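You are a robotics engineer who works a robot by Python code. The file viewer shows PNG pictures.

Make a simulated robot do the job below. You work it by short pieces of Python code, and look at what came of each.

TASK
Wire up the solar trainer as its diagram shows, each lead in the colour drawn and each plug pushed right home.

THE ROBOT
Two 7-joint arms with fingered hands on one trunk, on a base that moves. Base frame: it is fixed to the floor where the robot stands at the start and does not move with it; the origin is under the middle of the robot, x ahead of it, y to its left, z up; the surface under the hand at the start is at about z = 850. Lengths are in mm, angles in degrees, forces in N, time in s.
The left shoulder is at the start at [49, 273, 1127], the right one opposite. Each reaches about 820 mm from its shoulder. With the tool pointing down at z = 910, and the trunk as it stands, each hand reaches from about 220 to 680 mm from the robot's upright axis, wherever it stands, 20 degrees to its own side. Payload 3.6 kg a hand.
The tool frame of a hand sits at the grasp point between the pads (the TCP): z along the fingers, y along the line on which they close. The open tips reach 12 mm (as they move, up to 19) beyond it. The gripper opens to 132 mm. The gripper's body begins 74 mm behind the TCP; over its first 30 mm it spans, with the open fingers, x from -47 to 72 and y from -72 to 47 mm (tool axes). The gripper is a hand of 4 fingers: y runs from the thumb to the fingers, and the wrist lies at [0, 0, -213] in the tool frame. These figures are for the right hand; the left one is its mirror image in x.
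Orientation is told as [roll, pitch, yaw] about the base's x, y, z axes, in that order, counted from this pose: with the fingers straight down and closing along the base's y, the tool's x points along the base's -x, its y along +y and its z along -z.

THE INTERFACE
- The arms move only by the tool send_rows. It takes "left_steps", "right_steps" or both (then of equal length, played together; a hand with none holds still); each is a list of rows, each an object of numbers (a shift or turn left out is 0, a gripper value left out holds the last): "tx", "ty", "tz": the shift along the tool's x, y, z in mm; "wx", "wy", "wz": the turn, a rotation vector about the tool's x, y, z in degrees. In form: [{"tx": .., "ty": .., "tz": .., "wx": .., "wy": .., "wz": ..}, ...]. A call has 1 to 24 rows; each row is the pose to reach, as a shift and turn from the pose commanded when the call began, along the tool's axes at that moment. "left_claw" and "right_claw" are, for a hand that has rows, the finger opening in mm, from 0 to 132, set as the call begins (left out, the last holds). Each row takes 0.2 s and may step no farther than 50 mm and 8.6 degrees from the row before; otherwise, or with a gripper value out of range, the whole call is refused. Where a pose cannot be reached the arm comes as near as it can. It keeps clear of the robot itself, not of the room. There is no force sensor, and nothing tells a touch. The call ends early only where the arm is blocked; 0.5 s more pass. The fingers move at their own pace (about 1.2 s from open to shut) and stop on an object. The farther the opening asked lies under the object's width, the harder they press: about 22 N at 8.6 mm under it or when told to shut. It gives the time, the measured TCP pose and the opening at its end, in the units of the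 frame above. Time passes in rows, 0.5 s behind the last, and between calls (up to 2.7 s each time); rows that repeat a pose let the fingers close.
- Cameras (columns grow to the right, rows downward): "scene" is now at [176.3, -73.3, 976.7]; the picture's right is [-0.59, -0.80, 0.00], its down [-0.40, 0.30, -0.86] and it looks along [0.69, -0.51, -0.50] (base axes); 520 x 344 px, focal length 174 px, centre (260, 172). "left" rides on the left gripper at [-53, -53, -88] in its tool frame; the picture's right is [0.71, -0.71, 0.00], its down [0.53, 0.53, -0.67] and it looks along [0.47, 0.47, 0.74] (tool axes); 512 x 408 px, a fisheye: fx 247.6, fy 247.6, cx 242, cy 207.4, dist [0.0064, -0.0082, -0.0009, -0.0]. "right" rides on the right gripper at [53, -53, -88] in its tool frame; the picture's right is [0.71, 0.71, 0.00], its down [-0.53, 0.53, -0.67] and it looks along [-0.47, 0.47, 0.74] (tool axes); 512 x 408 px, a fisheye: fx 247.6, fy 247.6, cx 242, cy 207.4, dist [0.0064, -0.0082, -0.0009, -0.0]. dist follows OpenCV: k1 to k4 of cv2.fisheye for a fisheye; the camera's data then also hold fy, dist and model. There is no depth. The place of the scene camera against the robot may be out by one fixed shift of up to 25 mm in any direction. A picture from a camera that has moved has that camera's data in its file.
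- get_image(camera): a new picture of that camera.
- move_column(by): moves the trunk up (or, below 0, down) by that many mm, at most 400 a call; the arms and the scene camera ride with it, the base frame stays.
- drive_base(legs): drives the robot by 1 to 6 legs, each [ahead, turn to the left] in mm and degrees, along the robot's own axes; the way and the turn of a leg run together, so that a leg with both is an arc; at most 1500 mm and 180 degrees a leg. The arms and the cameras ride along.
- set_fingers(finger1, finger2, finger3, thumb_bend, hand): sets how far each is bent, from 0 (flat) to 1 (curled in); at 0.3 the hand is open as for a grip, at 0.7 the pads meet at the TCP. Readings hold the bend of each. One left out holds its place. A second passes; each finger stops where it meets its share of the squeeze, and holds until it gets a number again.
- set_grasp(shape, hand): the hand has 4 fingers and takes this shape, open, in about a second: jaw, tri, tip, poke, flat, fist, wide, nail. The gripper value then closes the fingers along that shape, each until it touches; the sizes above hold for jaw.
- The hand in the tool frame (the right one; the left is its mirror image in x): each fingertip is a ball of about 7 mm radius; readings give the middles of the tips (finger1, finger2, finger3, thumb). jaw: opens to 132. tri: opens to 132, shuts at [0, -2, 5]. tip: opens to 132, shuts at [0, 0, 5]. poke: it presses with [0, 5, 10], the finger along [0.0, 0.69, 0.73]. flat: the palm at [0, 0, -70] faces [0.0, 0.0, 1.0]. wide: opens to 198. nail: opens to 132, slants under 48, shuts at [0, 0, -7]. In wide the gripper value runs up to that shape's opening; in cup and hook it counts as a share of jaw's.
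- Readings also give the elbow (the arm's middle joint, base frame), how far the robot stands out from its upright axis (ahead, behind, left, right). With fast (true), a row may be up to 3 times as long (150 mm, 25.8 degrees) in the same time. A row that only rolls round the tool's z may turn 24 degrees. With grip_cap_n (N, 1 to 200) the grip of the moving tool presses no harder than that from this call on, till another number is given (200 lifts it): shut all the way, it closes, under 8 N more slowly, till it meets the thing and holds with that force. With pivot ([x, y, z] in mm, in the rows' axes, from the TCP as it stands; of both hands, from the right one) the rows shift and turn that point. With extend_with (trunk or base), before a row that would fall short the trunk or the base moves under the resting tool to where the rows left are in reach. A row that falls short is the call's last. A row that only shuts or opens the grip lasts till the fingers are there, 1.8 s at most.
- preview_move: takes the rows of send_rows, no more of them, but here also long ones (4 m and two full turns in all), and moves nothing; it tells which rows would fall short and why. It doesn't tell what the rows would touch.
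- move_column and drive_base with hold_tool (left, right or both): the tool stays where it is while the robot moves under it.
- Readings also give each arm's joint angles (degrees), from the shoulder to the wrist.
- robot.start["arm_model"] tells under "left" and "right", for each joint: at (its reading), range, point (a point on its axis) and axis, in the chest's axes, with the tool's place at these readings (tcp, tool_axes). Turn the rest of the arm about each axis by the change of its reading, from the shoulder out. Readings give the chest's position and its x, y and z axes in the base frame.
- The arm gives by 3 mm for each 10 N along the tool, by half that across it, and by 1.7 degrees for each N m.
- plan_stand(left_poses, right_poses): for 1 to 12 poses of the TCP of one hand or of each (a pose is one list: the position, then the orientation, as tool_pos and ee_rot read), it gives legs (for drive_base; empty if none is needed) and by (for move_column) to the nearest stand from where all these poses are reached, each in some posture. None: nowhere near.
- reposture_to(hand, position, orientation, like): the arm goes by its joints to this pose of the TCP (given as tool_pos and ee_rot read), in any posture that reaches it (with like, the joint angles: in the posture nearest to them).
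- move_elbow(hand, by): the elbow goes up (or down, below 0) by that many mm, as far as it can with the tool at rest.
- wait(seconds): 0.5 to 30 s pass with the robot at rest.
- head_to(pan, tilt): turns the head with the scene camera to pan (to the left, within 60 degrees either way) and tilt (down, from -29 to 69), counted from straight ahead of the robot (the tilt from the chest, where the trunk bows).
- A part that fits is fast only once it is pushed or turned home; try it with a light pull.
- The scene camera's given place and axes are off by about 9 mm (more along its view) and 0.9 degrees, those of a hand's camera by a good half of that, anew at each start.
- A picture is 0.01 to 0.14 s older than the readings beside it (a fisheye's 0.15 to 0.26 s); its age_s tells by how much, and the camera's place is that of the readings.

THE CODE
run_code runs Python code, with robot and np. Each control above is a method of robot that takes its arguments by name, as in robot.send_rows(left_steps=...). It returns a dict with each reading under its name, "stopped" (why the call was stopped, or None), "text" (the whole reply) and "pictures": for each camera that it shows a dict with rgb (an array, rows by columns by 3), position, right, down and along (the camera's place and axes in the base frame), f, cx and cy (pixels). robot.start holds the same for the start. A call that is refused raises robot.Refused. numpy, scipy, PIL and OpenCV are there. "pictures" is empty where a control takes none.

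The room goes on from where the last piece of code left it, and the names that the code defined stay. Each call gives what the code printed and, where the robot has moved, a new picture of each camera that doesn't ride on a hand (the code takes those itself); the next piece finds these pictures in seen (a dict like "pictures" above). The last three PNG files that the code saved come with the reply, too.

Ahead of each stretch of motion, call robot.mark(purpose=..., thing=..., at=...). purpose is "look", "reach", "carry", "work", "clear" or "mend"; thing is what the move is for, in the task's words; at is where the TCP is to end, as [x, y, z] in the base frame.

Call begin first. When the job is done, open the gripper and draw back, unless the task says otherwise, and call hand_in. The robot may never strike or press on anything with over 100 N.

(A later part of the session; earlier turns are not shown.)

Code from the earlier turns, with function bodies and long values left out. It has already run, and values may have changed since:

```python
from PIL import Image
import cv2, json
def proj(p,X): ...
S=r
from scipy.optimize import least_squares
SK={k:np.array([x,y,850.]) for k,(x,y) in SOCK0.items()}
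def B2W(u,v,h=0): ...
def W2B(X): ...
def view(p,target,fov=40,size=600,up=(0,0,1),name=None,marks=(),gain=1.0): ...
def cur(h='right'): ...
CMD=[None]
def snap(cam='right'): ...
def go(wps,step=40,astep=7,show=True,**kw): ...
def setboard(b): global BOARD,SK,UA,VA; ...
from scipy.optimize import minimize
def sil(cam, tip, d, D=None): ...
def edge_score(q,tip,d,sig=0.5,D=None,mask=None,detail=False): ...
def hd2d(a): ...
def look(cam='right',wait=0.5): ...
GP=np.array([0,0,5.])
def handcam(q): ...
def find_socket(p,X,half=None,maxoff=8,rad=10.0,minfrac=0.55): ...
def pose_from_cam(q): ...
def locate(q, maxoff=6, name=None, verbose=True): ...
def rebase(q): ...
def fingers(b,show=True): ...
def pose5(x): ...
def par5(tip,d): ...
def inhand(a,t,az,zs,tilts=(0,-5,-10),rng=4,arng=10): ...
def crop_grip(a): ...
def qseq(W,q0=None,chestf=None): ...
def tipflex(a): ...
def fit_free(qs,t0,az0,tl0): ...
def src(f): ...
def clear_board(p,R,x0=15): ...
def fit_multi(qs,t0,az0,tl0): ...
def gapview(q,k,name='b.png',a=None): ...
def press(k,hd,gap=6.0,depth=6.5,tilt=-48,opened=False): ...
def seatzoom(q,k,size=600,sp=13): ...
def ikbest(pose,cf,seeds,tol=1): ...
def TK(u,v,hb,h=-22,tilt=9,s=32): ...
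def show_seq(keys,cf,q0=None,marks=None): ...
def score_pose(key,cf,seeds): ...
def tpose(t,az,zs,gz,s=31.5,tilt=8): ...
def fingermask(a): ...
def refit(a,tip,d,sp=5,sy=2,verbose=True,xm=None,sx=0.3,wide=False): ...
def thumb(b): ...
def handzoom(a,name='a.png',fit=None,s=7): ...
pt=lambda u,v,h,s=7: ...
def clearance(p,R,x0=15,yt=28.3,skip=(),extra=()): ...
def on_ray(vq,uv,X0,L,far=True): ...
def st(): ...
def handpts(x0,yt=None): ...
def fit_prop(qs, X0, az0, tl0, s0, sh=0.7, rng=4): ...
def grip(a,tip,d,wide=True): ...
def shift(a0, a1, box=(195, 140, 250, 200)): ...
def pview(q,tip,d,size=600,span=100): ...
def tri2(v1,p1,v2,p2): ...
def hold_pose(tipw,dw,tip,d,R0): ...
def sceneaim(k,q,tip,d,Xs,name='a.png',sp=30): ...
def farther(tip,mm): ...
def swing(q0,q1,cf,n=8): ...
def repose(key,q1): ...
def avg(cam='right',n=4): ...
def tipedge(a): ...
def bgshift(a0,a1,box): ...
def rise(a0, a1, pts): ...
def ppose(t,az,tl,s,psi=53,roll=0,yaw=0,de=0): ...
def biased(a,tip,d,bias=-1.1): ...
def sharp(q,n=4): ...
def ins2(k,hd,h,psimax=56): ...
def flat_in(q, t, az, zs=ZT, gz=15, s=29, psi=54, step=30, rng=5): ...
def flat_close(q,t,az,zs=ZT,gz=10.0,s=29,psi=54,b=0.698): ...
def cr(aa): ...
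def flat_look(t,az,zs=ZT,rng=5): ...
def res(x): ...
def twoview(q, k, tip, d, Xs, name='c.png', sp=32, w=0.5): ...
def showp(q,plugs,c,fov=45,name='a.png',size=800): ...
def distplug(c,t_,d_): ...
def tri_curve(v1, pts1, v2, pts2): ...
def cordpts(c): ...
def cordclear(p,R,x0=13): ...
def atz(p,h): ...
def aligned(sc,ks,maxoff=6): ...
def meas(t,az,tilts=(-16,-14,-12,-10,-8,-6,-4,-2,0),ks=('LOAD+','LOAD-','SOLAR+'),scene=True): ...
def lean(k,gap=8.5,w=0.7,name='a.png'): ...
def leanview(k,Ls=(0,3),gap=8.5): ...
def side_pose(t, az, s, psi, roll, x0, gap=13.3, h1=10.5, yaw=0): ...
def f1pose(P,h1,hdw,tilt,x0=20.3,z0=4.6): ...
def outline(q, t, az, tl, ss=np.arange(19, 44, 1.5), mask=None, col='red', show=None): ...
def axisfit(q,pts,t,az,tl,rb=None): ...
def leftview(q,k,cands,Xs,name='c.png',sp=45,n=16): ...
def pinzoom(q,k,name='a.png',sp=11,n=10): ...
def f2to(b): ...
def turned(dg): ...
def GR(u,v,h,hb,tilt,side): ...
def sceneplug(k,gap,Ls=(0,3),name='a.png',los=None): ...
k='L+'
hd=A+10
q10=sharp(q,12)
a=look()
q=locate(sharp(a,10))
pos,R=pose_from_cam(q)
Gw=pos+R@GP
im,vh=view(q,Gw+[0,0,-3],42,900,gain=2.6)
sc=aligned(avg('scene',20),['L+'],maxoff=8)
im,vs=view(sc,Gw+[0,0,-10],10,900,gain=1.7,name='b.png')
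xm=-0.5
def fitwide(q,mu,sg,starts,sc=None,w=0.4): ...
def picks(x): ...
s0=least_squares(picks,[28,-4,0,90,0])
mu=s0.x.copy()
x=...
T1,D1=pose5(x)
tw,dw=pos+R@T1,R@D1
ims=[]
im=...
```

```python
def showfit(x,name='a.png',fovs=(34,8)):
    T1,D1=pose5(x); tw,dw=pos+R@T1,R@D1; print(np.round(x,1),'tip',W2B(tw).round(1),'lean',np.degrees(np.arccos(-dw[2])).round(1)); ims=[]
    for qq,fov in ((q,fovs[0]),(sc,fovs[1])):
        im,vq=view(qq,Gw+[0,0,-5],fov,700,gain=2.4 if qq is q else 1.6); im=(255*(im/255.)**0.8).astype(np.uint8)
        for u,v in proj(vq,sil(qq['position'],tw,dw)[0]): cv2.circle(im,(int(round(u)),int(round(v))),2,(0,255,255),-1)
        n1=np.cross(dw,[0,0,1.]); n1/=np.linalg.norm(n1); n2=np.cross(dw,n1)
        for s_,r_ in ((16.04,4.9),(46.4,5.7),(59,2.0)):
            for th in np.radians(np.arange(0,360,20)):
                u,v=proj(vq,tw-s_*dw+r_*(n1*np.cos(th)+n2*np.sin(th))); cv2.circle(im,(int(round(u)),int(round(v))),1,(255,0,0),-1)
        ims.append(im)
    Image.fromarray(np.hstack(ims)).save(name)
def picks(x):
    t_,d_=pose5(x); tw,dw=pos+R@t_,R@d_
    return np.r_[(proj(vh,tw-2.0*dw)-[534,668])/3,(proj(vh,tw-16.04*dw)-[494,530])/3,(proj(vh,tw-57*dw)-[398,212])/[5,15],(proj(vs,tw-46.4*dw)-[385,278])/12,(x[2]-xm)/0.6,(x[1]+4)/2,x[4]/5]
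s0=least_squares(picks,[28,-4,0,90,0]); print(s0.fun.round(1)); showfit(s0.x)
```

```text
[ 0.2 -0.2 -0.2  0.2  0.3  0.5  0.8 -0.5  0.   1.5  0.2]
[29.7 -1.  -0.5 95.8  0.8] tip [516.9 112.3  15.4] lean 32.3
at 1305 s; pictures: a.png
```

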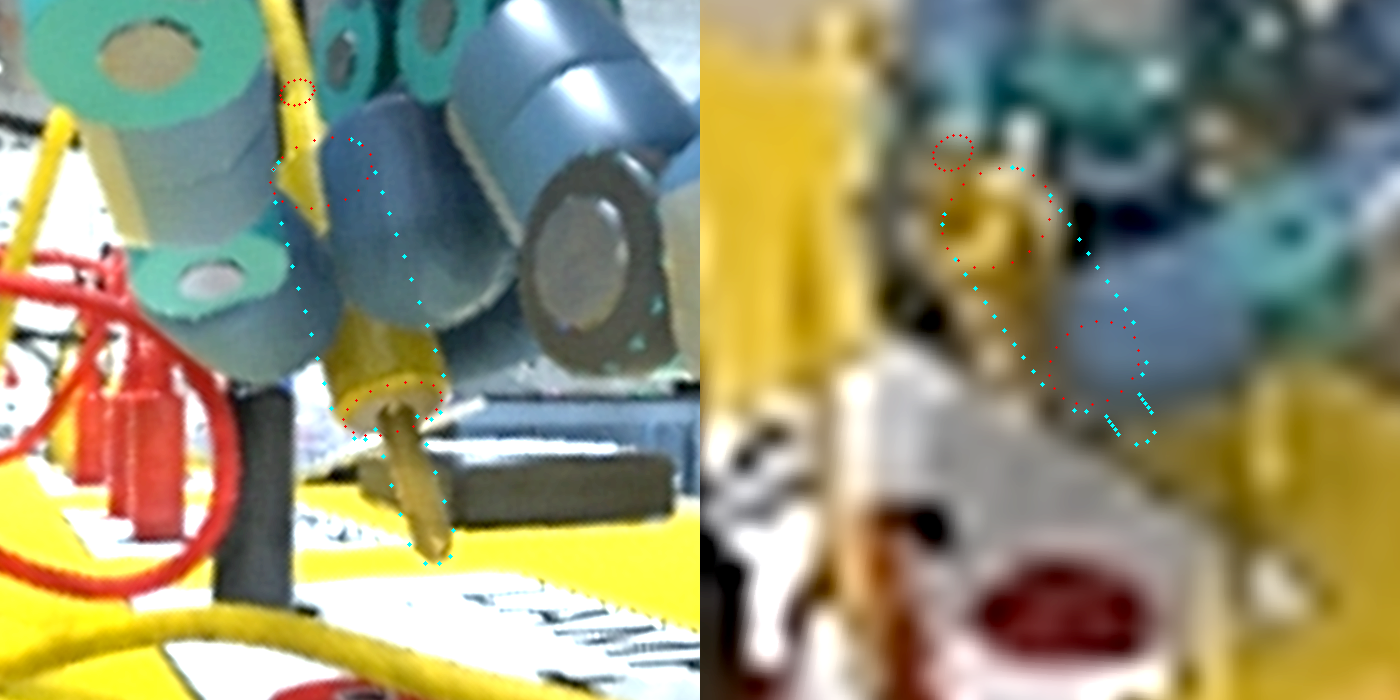

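```python
TIP,DIR=pose5(s0.x); Xs=SK[k]; ld=hd2d(hd+180)
rebase(q); R_=CMD[0][1]; p_=Xs+[0,0,2.5]+0.8*ld-R_@TIP; print(clearance(p_-[0,0,4.5],R_,x0=9),cordclear(p_,R_))
robot.mark(purpose='work',thing='yellow plug into LAMP +',at=[float(x) for x in p_.round()])
go([(p_+[0,0,6]-3*ld,R_),(p_,R_)],step=7)
a=look(); q=locate(sharp(a,8)); pos,R=pose_from_cam(q); Gw=pos+R@GP; print('tip-hole',(pos+R@TIP-Xs).round(1),S['right_fingertips'])
sc=aligned(avg('scene',20),['L+'],maxoff=8); showfit(par5(TIP,DIR),'b.png',fovs=(38,8)); vq=pinzoom(q,k)
```

```text
[('board', (9.3, 'thumb')), ('L-', (18.6, 'f3')), ('table', (24.4, 'camera'))] [('k_load', 116.9, 'f2'), ('k_lamp', 28.0, 'f3')]
t 1306.1 stop None pos [275.2, -484.8, 881.1] [63.5, 0.0, -4.6] q [30.7, 67.7, -87.1, 54.5, -2.3, 75.1, 35.4] elb [99.7, -598.6, 1207.4] chest [-58.0, -53.5, 1317.8] [-57.6, -54.3, 1.4]
  meas-cmd [-0.6 -1.7  1.4] [-0.  -0.  -0.1]
located by 1 sockets: shift [ 0.7 -0.7 -1.1] rot [ 0.01 -0.04 -0.  ] rms 0.02
tip-hole [-0.   0.4  2.6] [[7.9, 0.4, 5.7], [-0.6, -4.8, -9.8], [-9.9, 0.6, 6.8], [0.5, 22.2, -35.6]]
L+ [-5.  -2.3  0. ]
[29.7 -1.  -0.5 95.8  0.8] tip [502.6 109.9   2.6] lean 32.2
px/mm 40.0 right [ 0.8 -0.6  0. ] cam [597.7  70.7  17.1] Xs-SK [0. 0. 0.]
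at 1307 s; pictures: scene, b.png, a.png
```

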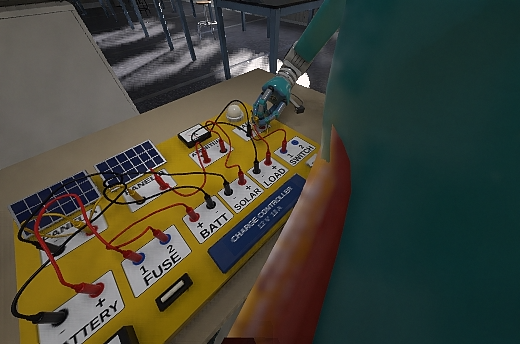

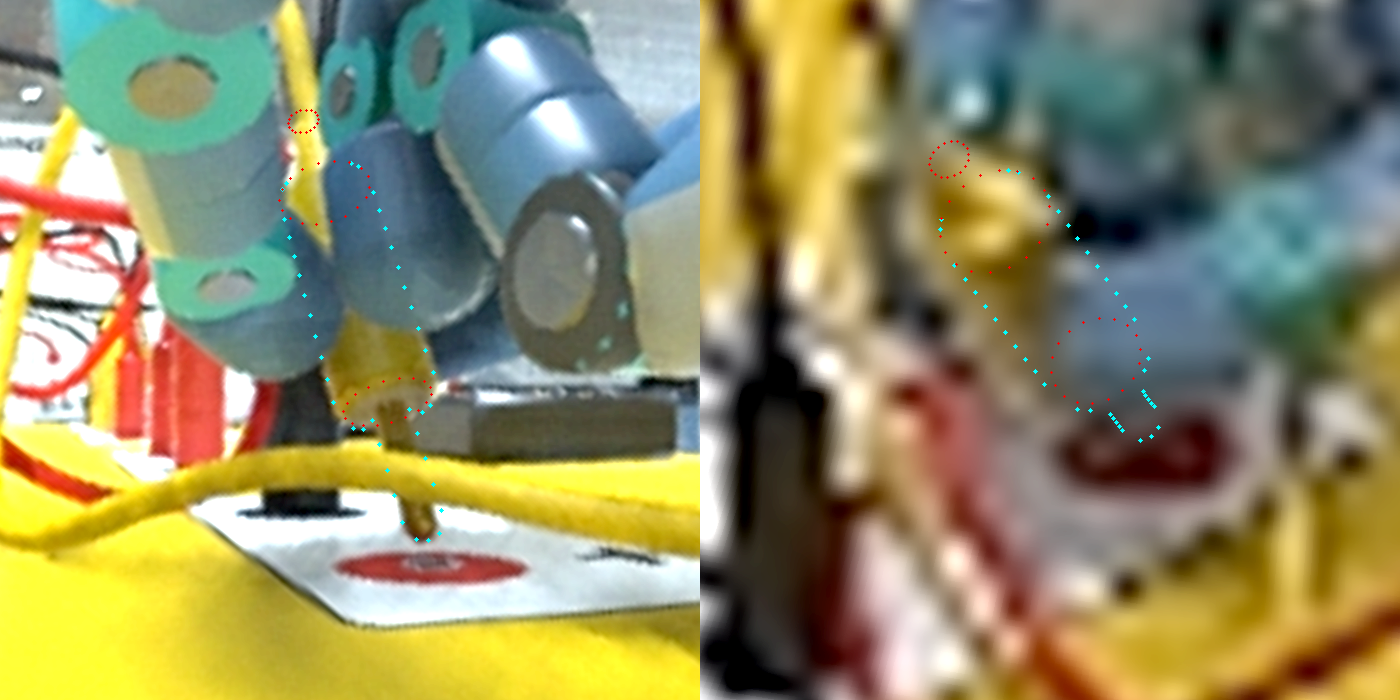

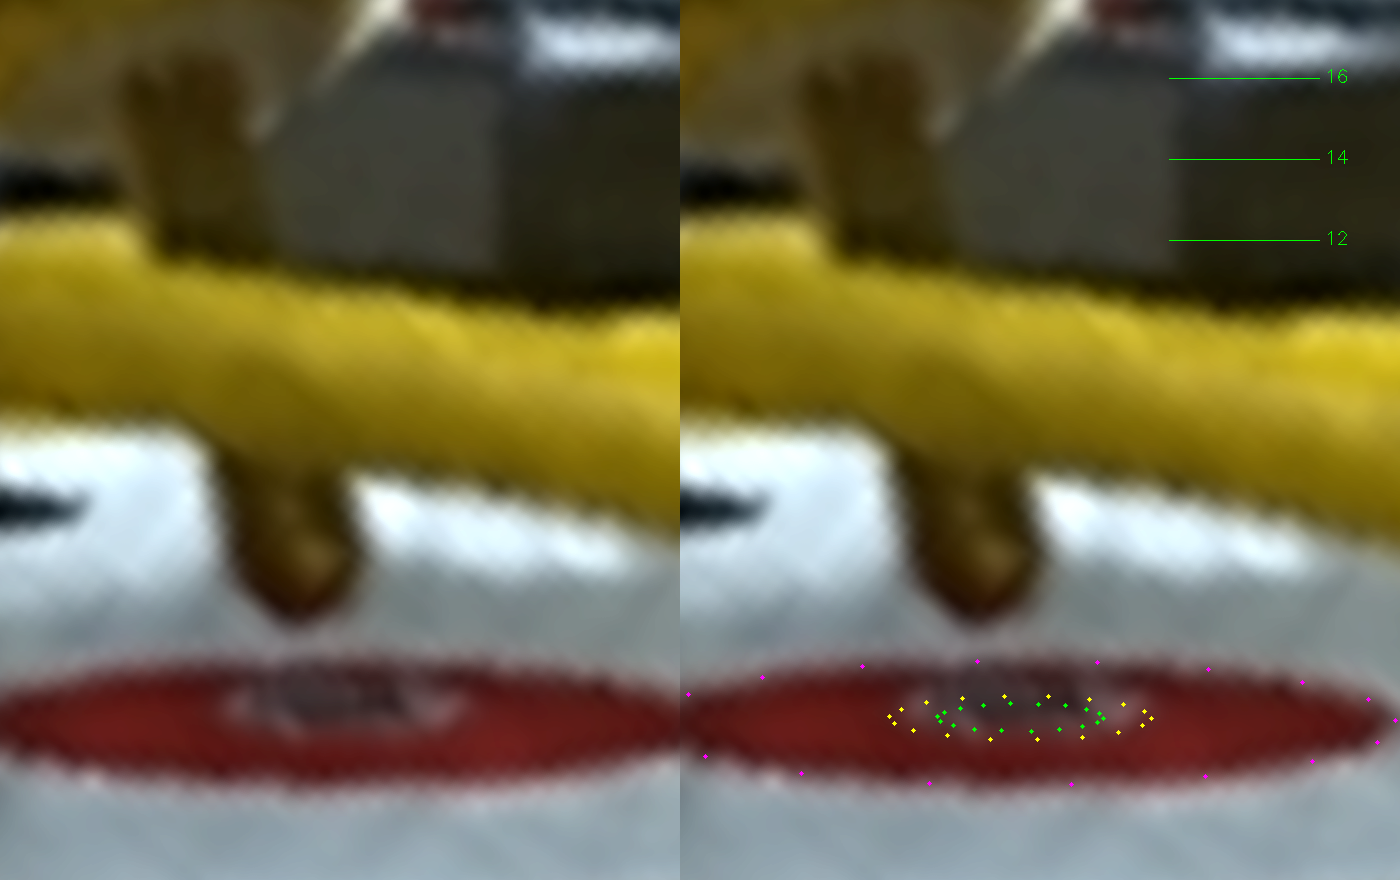

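```python
rt=vq['right']; aw=np.cross([0,0,1.],rt)
p_,R_=CMD[0]; p1=p_+1.1*rt-0.3*aw-[0,0,1.4]
go([(p1,R_)],step=2,show=False)
a=snap('right'); qq=locate(a,verbose=False); pos1,R1=pose_from_cam(qq); e=pos1+R1@TIP-Xs; e0=pos+R@TIP-Xs; dl=e-e0; print('moved right/away/down',(dl@rt).round(2),(dl@aw).round(2),dl[2].round(2))
cor=0.5*((1.1-dl@rt)*rt+(-0.3-dl@aw)*aw)
p2=p1+cor-[0,0,(2.2+dl[2])+1.9]
go([(p1+cor-[0,0,0.4],R_),(p2,R_)],step=2,show=False)
a=look(); q2=locate(a); pos2,R2=pose_from_cam(q2); print('rigid',(pos2+R2@TIP-Xs).round(1),S['right_fingertips'])
vq=pinzoom(q2,k)
```

```text
moved right/away/down 0.1 -0.3 0.1
located by 1 sockets: shift [-0.  -0.1 -0.9] rot [ 0.02 -0.02  0.  ] rms 0.01
rigid [ 1.4  0.2 -0.5] [[7.9, 0.4, 5.7], [-0.6, -4.8, -9.8], [-8.8, -0.1, 6.6], [-0.6, 21.4, -36.1]]
px/mm 40.0 right [ 0.81 -0.59  0.  ] cam [597.7  72.4  13.7] Xs-SK [0. 0. 0.]
at 1308 s; pictures: scene, a.png
```

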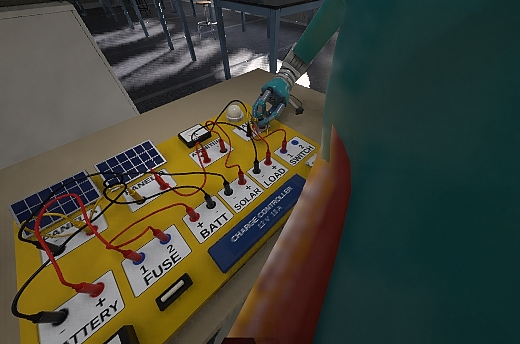

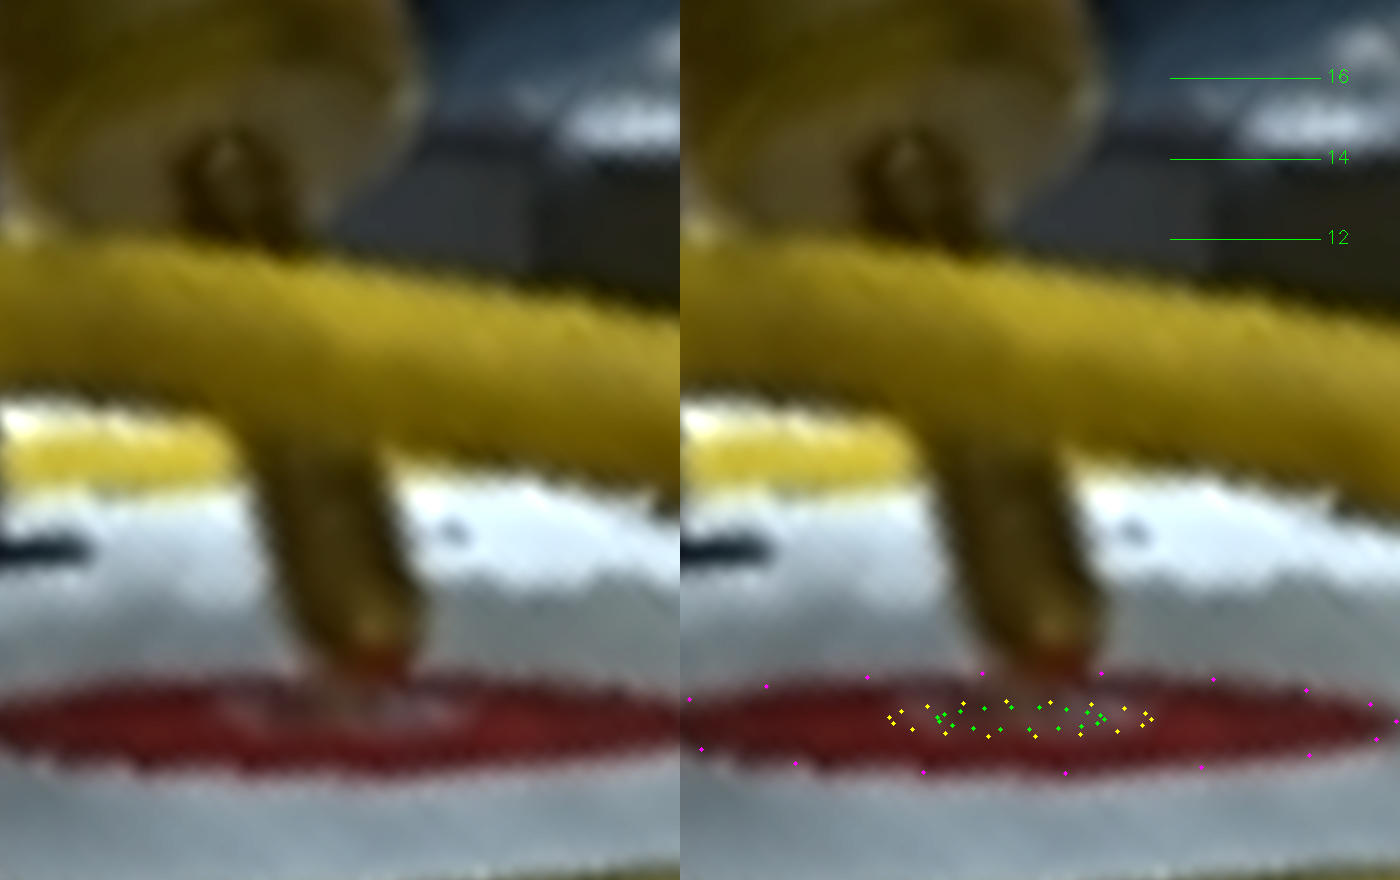

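```python
q2s=sharp(q2,10)
def crp(aa): 
    im=aa['rgb'][175:235,190:260]; g=min(3.5,235/max(np.percentile(im.max(2),90),1)); return cv2.resize(np.clip(im*float(g),0,255).astype(np.uint8),None,fx=10,fy=10,interpolation=cv2.INTER_CUBIC)
Image.fromarray(np.hstack([crp(q),crp(q2s)])).save('a.png')
sc_prev=sc; sc=aligned(avg('scene',24),['L+'],maxoff=8); ims=[]
for s_ in (sc_prev,sc):
    im,vs=view(s_,Xs+[0,0,8],5.5,700,gain=1.9)
    for r_ in (9.4,):
        for th in np.radians(np.arange(0,360,20)):
            u,v=proj(vs,Xs+r_*np.array([np.cos(th),np.sin(th),0])); cv2.circle(im,(int(round(u)),int(round(v))),2,(0,255,0),-1)
    for dd in (-4,0,4):
        u,v=proj(vs,Xs+dd*aw+[0,0,2]); cv2.circle(im,(int(round(u)),int(round(v))),3,(0,255,255),-1)
    ims.append(im)
Image.fromarray(np.hstack(ims)).save('b.png'); print(cur()[0]-CMD[0][0])
```

```text
[0.78518703 0.33424867 2.46160979]
at 1308 s; pictures: a.png, b.png
```

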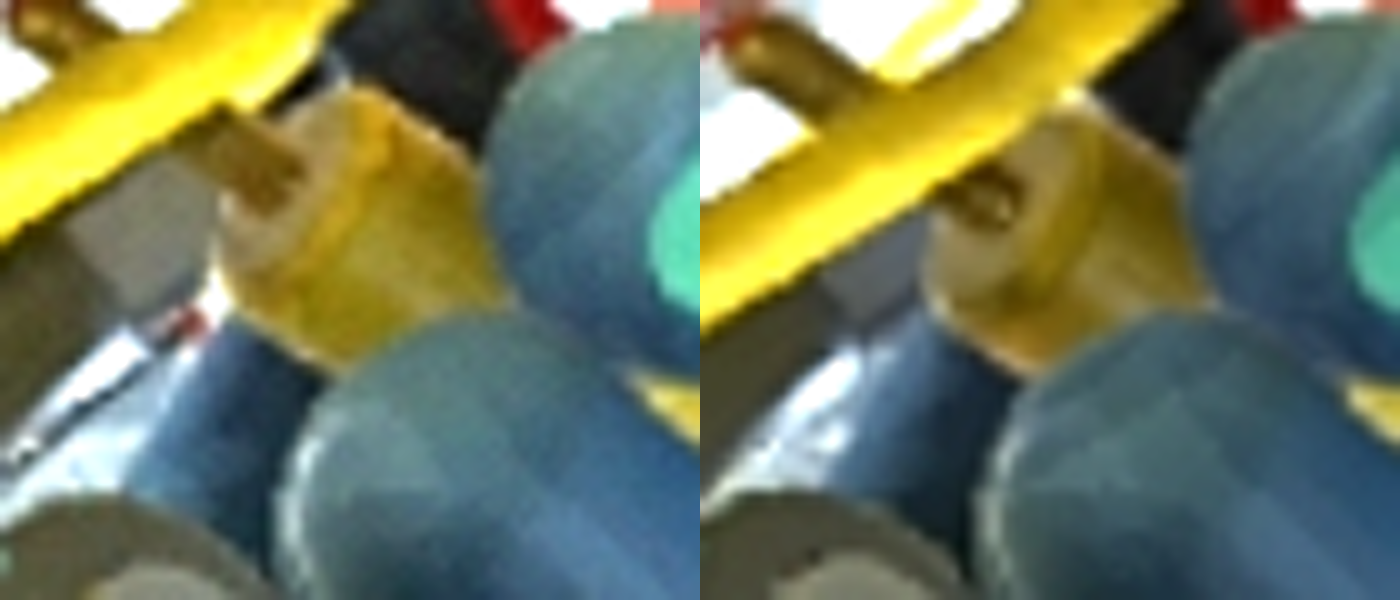

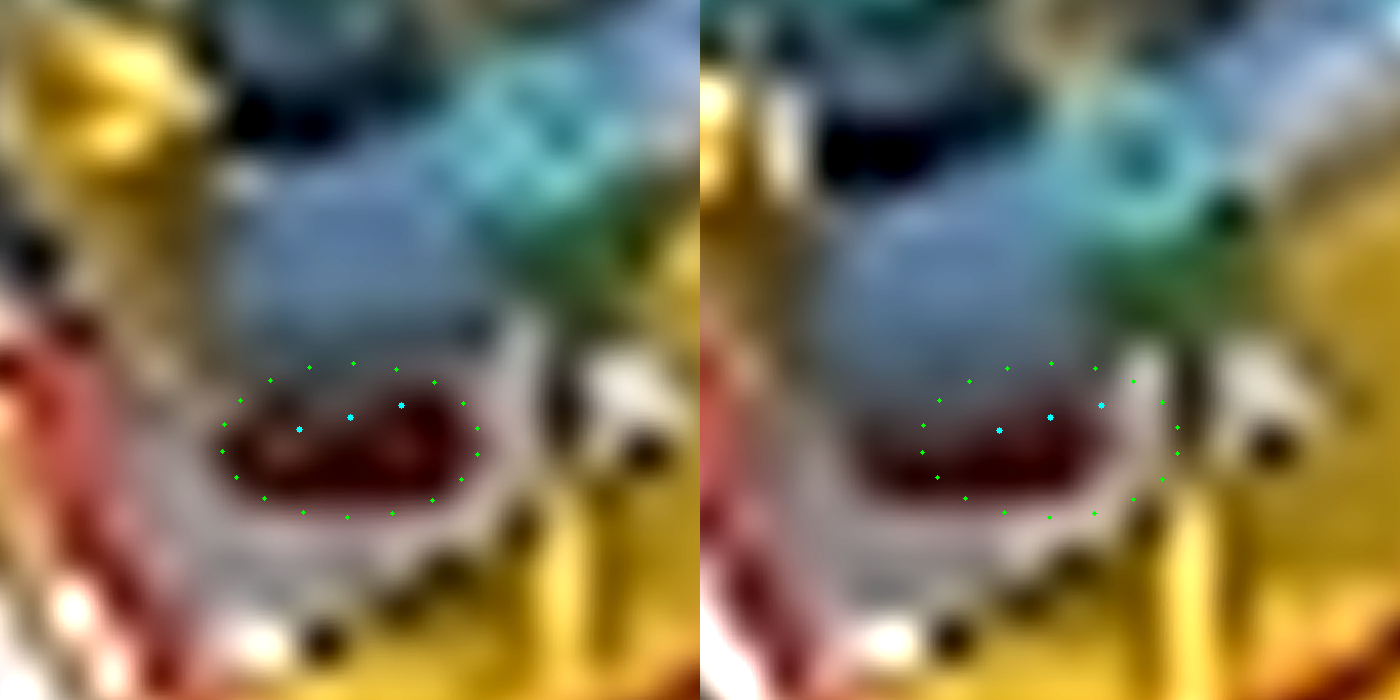

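```python
def slide(dr,da,dz,step=2):
    p_,R_=CMD[0]; go([(p_+dr*rt+da*aw+[0,0,dz],R_)],step=step,show=False)
    a=look(); q2=locate(a,verbose=False); pos2,R2=pose_from_cam(q2); e=pos2+R2@TIP-Xs
    print('rigid right/away/h',(e@rt).round(1),(e@aw).round(1),e[2].round(1),'meas-cmd',(cur()[0]-CMD[0][0]).round(1),S['right_fingertips'][0],S['right_fingertips'][2],'sockets',list(q2.get('ob',{})))
    pinzoom(q2,k); return a,q2
e=pos2+R2@TIP-Xs; print('before',(e@rt).round(1),(e@aw).round(1),e[2].round(1))
a,q2=slide(-0.6,-2.2,-0.3)
```

```text
before 1.1 1.0 -0.5
rigid right/away/h 0.6 -0.0 -0.5 meas-cmd [0.7 0.8 3.4] [7.9, 0.4, 5.7] [-10.4, -0.2, 6.6] sockets ['L+']
px/mm 40.0 right [ 0.8  -0.59  0.  ] cam [598.5  71.6  13.4] Xs-SK [0. 0. 0.]
at 1310 s; pictures: scene, a.png
```

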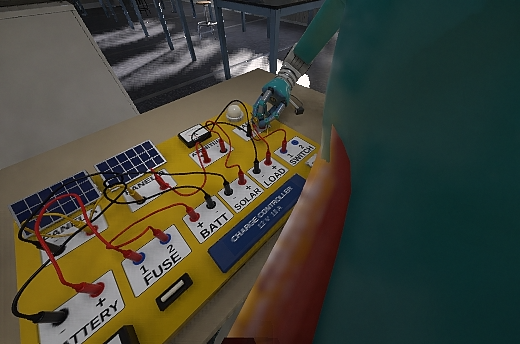

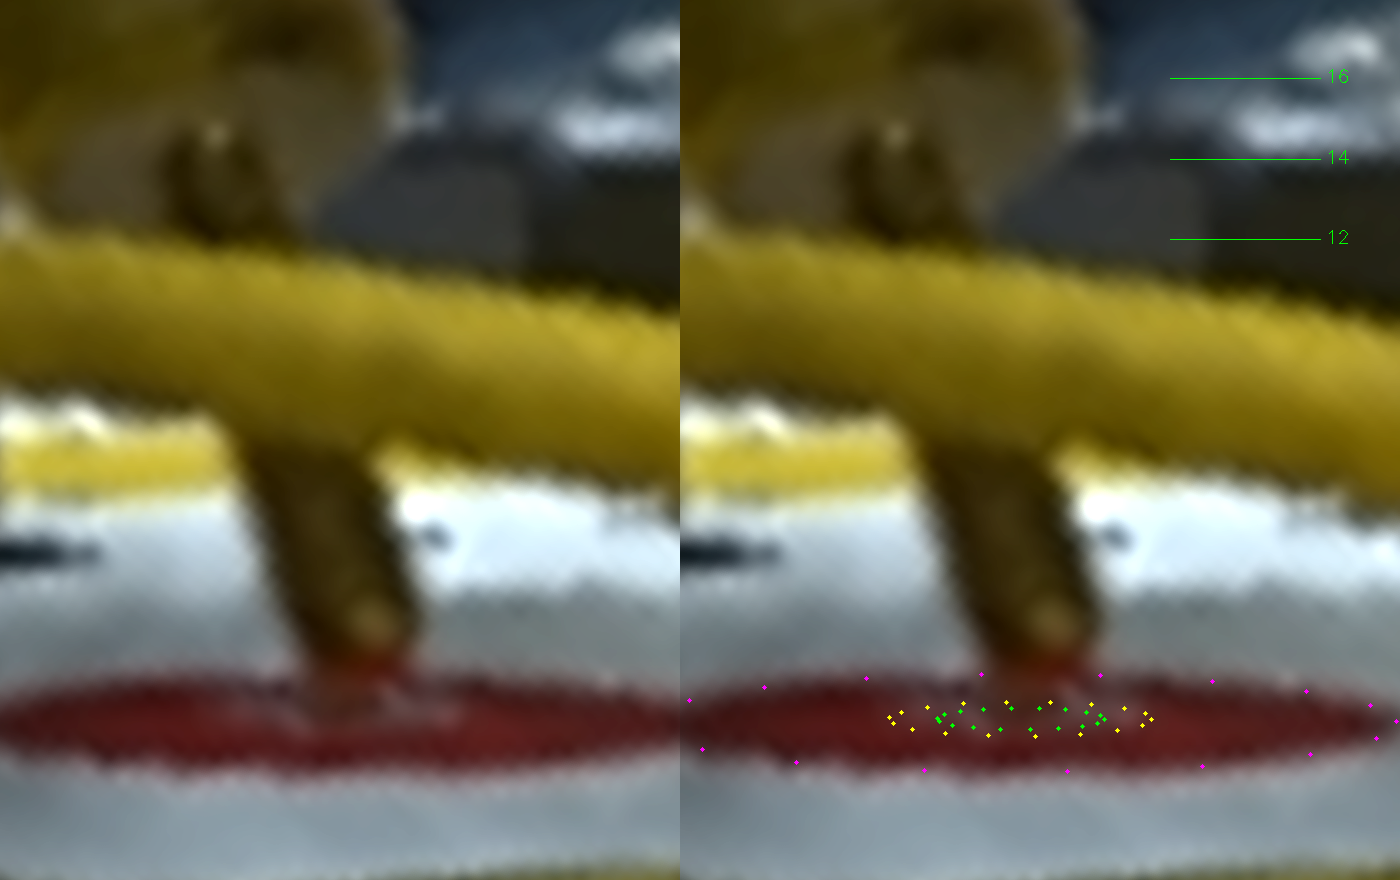

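```python
q2s=sharp(q2,10); pos2,R2=pose_from_cam(q2)
im,vh=view(q2s,Xs+[0,0,14]+8*rt,55,1000,gain=2.4); im=(255*(im/255.)**0.75).astype(np.uint8); Image.fromarray(im).save('a.png')
sc=avg('scene',16); im,vs=view(sc,Xs+50*UA+[0,0,25],20,900,gain=1.7,name='b.png')
print(clearance(pos2,R2,x0=9)); print(S['right_joint angles'],S['chest position'])
lf=avg('left',8); Image.fromarray(cv2.resize(lf['rgb'],None,fx=2,fy=2)).save('c.png')
```

```text
[('board', (10.7, 'thumb')), ('L-', (19.9, 'f3')), ('table', (25.3, 'camera'))]
[30.5, 66.5, -86.9, 52.5, -2.2, 76.3, 35.0] [-58.3, -52.4, 1318.1]
at 1310 s; pictures: a.png, b.png, c.png
```

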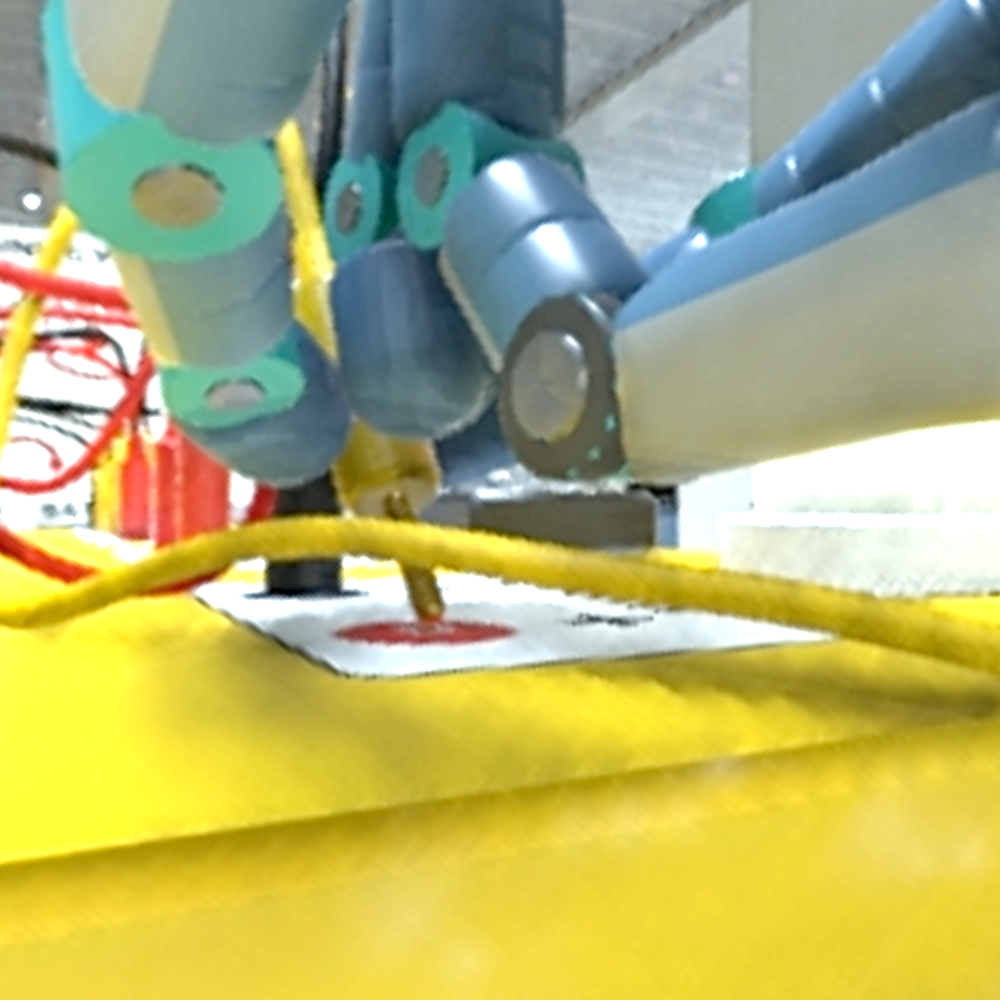

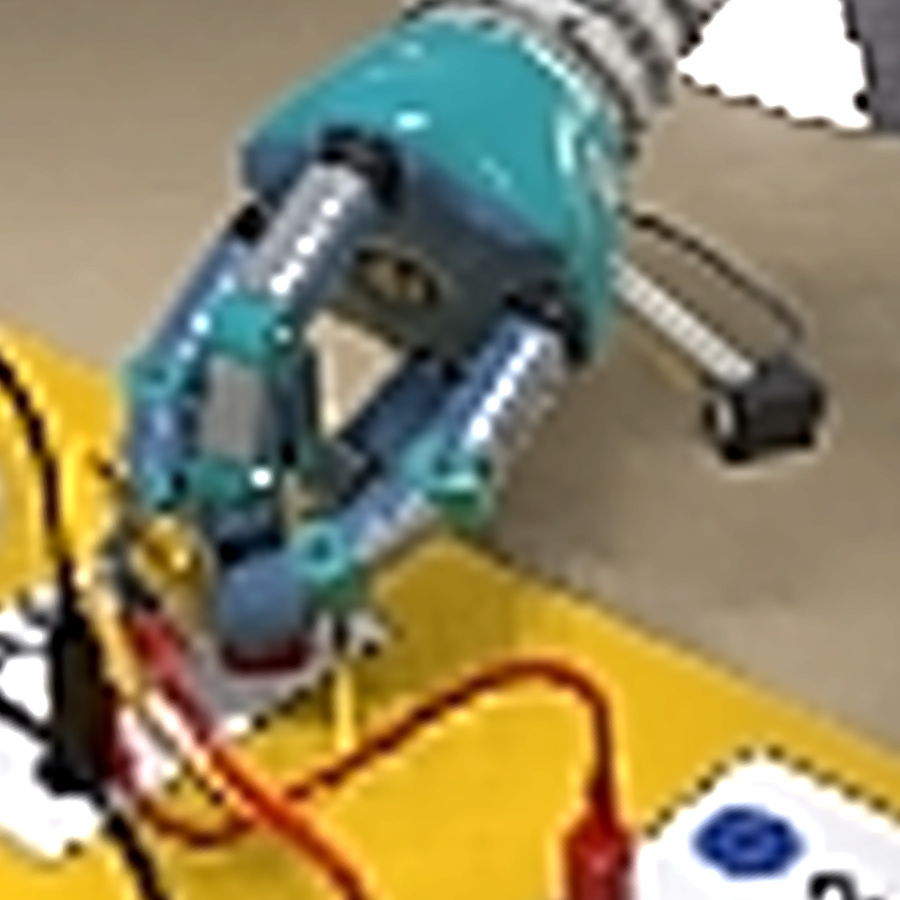

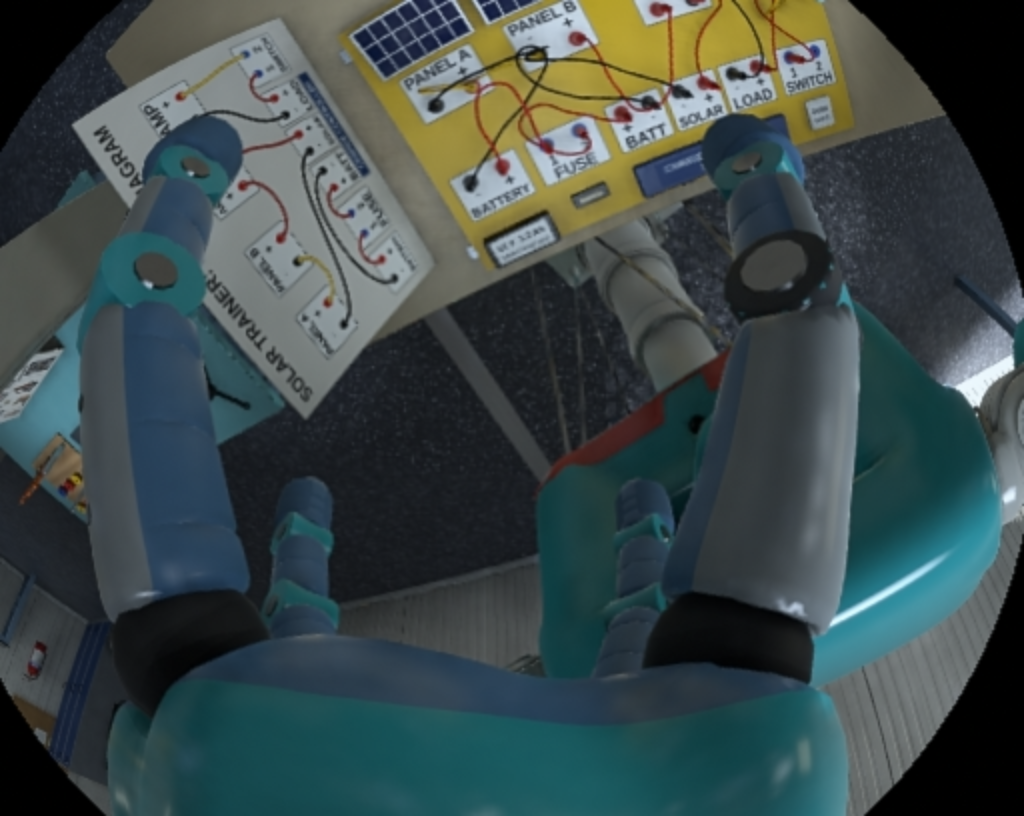

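```python
def arc(l0,l1,extra=0,n=3,L=29.0):
    p_,R_=CMD[0]; wps=[]
    for w in np.linspace(0,1,n+1)[1:]:
        l=np.radians(l0+(l1-l0)*w); wps.append((p_-ld*L*(np.sin(np.radians(l0))-np.sin(l))+[0,0,L*(np.cos(l)-np.cos(np.radians(l0)))+extra*w],R_))
    go(wps,step=2.0,show=False)
    a=look(); q2=locate(a,verbose=False); pos2,R2=pose_from_cam(q2); g=pos2+R2@GP-Xs
    print('G-hole along ld/side/h',(g@ld).round(1),(g@np.cross(ld,[0,0,1.])).round(1),g[2].round(1),'meas-cmd',(cur()[0]-CMD[0][0]).round(1),S['right_fingertips'][:3],'sockets',list(q2.get('ob',{})))
    pinzoom(q2,k); Image.fromarray(cr(sharp(a))).save('b.png'); return a,q2
g=pos2+R2@GP-Xs; print('before',(g@ld).round(1),(g@np.cross(ld,[0,0,1.])).round(1),g[2].round(1))
a,q2=arc(35,25,extra=0.3)
```

```text
before 16.2 0.3 24.2
G-hole along ld/side/h 9.6 -1.3 24.7 meas-cmd [-0.8  0.2  1.8] [[7.9, 0.4, 5.7], [-0.6, -4.8, -9.8], [-10.4, -0.2, 6.6]] sockets ['L+']
px/mm 40.0 right [ 0.82 -0.58  0.  ] cam [605.4  71.2  14.7] Xs-SK [0.  0.1 0. ]
at 1311 s; pictures: scene, a.png, b.png
```

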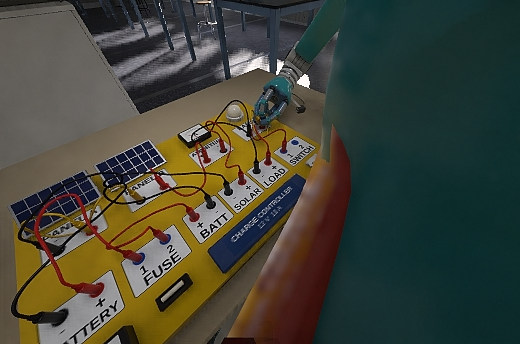

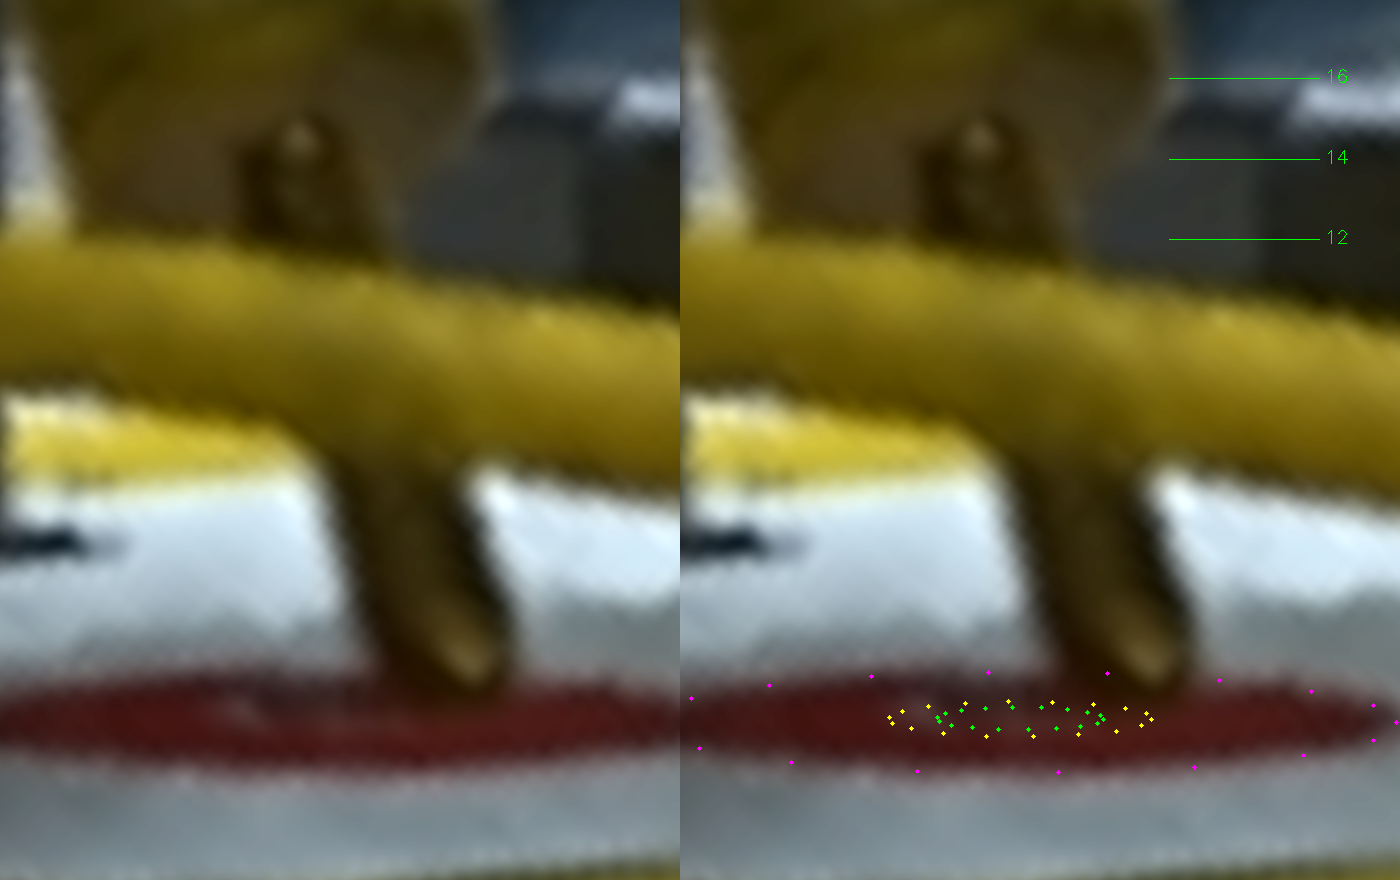

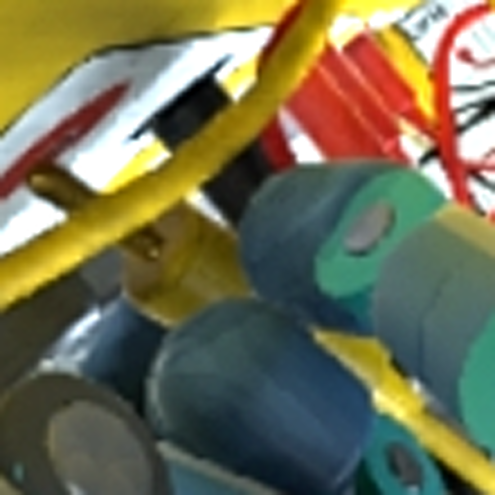

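```python
def scenepin(k,q,marks,name='b.png',shift=None,n=24):
    s_=avg('scene',n); f=find_socket(s_,SK[k]+np.array([4.8,2.2,0]),maxoff=4,minfrac=0.4); sh=np.array(shift) if shift is not None else (SK[k]-f[2] if f is not None else np.array([-5.0,-2.3,0])); print('scene shift',sh.round(1),f is not None)
    s_={k_:v for k_,v in s_.items() if not isinstance(k_,tuple)}; s_['position']=s_['position']+sh
    im,vs=view(s_,SK[k]+[0,0,6],5.0,700,gain=1.9); im2=im.copy()
    for th in np.radians(np.arange(0,360,20)):
        u,v=proj(vs,SK[k]+9.4*np.array([np.cos(th),np.sin(th),0])); cv2.circle(im2,(int(round(u)),int(round(v))),2,(0,255,0),-1)
    for i,P in enumerate(marks):
        u,v=proj(vs,P); cv2.circle(im2,(int(round(u)),int(round(v))),3,(0,255,255),-1)
    Image.fromarray(np.hstack([im,im2])).save(name); return s_,vs
vq=pinzoom(q2,k,'a.png'); rt=vq['right']; aw=np.cross([0,0,1.],rt)
sc,vs=scenepin(k,q2,[Xs+2.8*rt+dd*aw+[0,0,2] for dd in (-4,0,4)])
```

```text
px/mm 40.0 right [ 0.82 -0.58  0.  ] cam [605.4  71.2  14.7] Xs-SK [0.  0.1 0. ]
scene shift [-5.4 -2.1  0. ] True
at 1311 s; pictures: a.png, b.png
```

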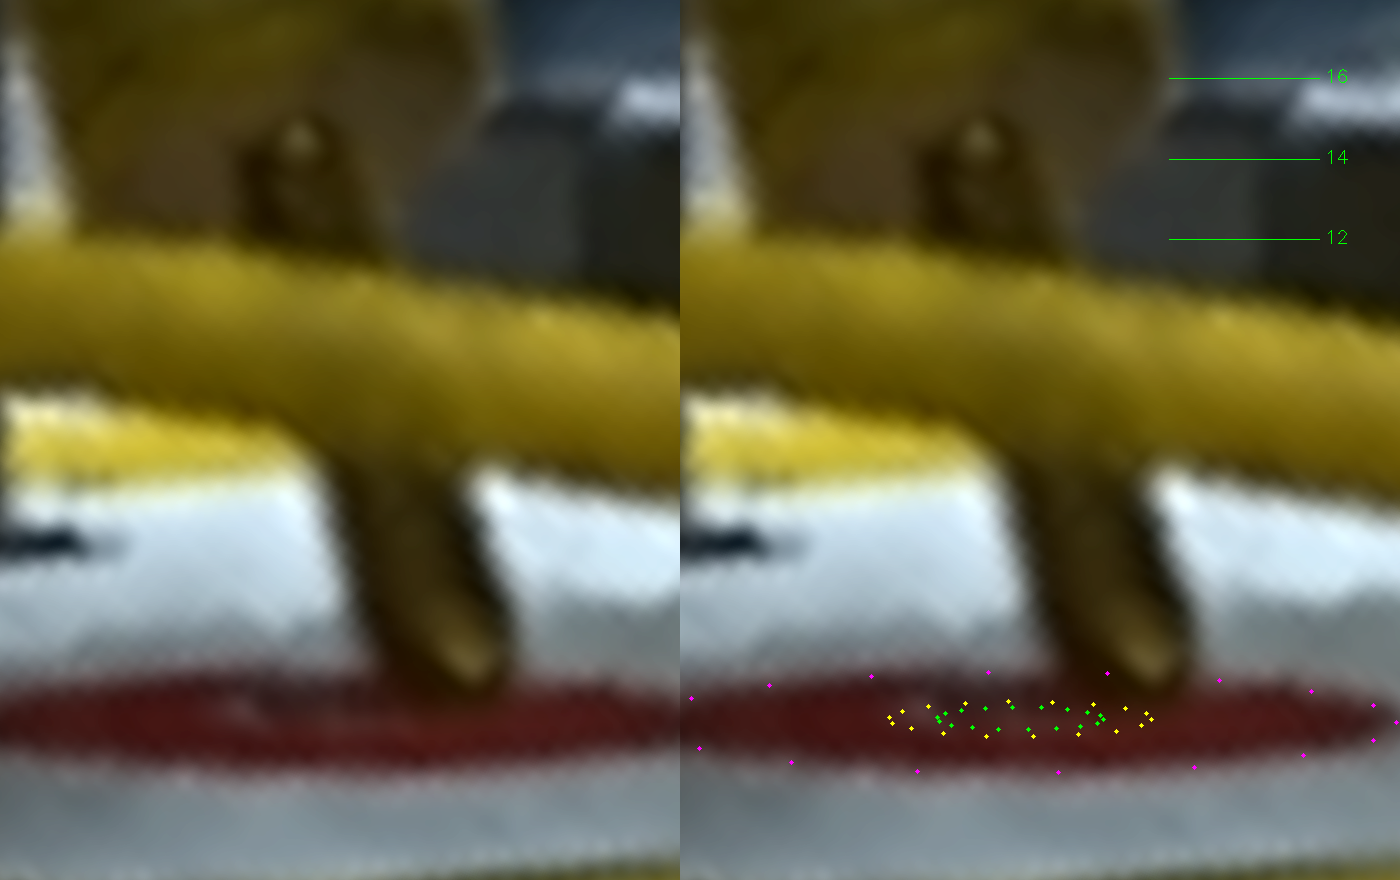

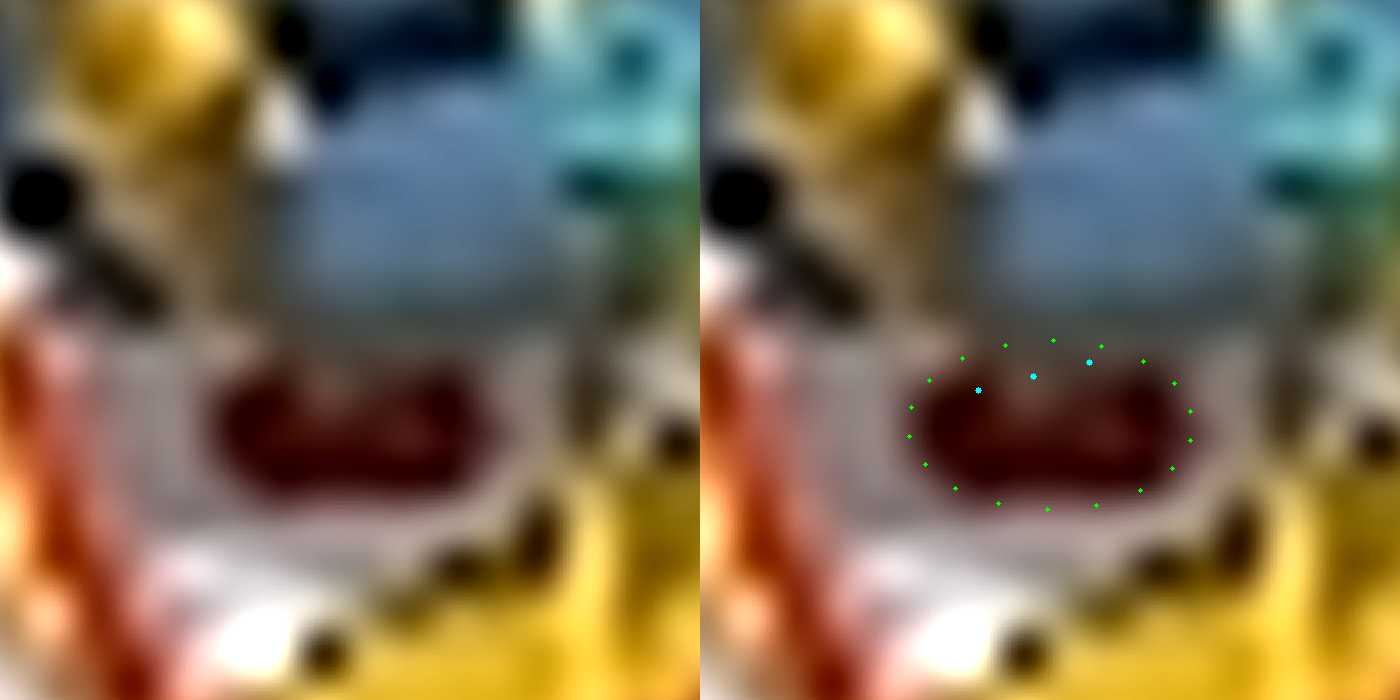

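```python
pos2,R2=pose_from_cam(q2); e0=pos2+R2@TIP-Xs
p_,R_=CMD[0]; p1=p_-2.9*rt+[0,0,0.4]
go([(p1,R_)],step=2,show=False)
a=look(); qq=locate(a,verbose=False); pos1,R1=pose_from_cam(qq); dl=pos1+R1@TIP-Xs-e0; print('moved right/away/up',(dl@rt).round(2),(dl@aw).round(2),dl[2].round(2))
q2=qq; vq=pinzoom(q2,k,'a.png'); sc,vs=scenepin(k,q2,[Xs+dd*aw+[0,0,2.4] for dd in (-4,0,4)])
```

```text
moved right/away/up -2.88 0.64 0.54
px/mm 40.0 right [ 0.8 -0.6  0. ] cam [603.7  68.7  15.3] Xs-SK [-0.1 -0.1  0. ]
scene shift [-5.4 -1.9  0. ] True
at 1313 s; pictures: scene, a.png, b.png
```

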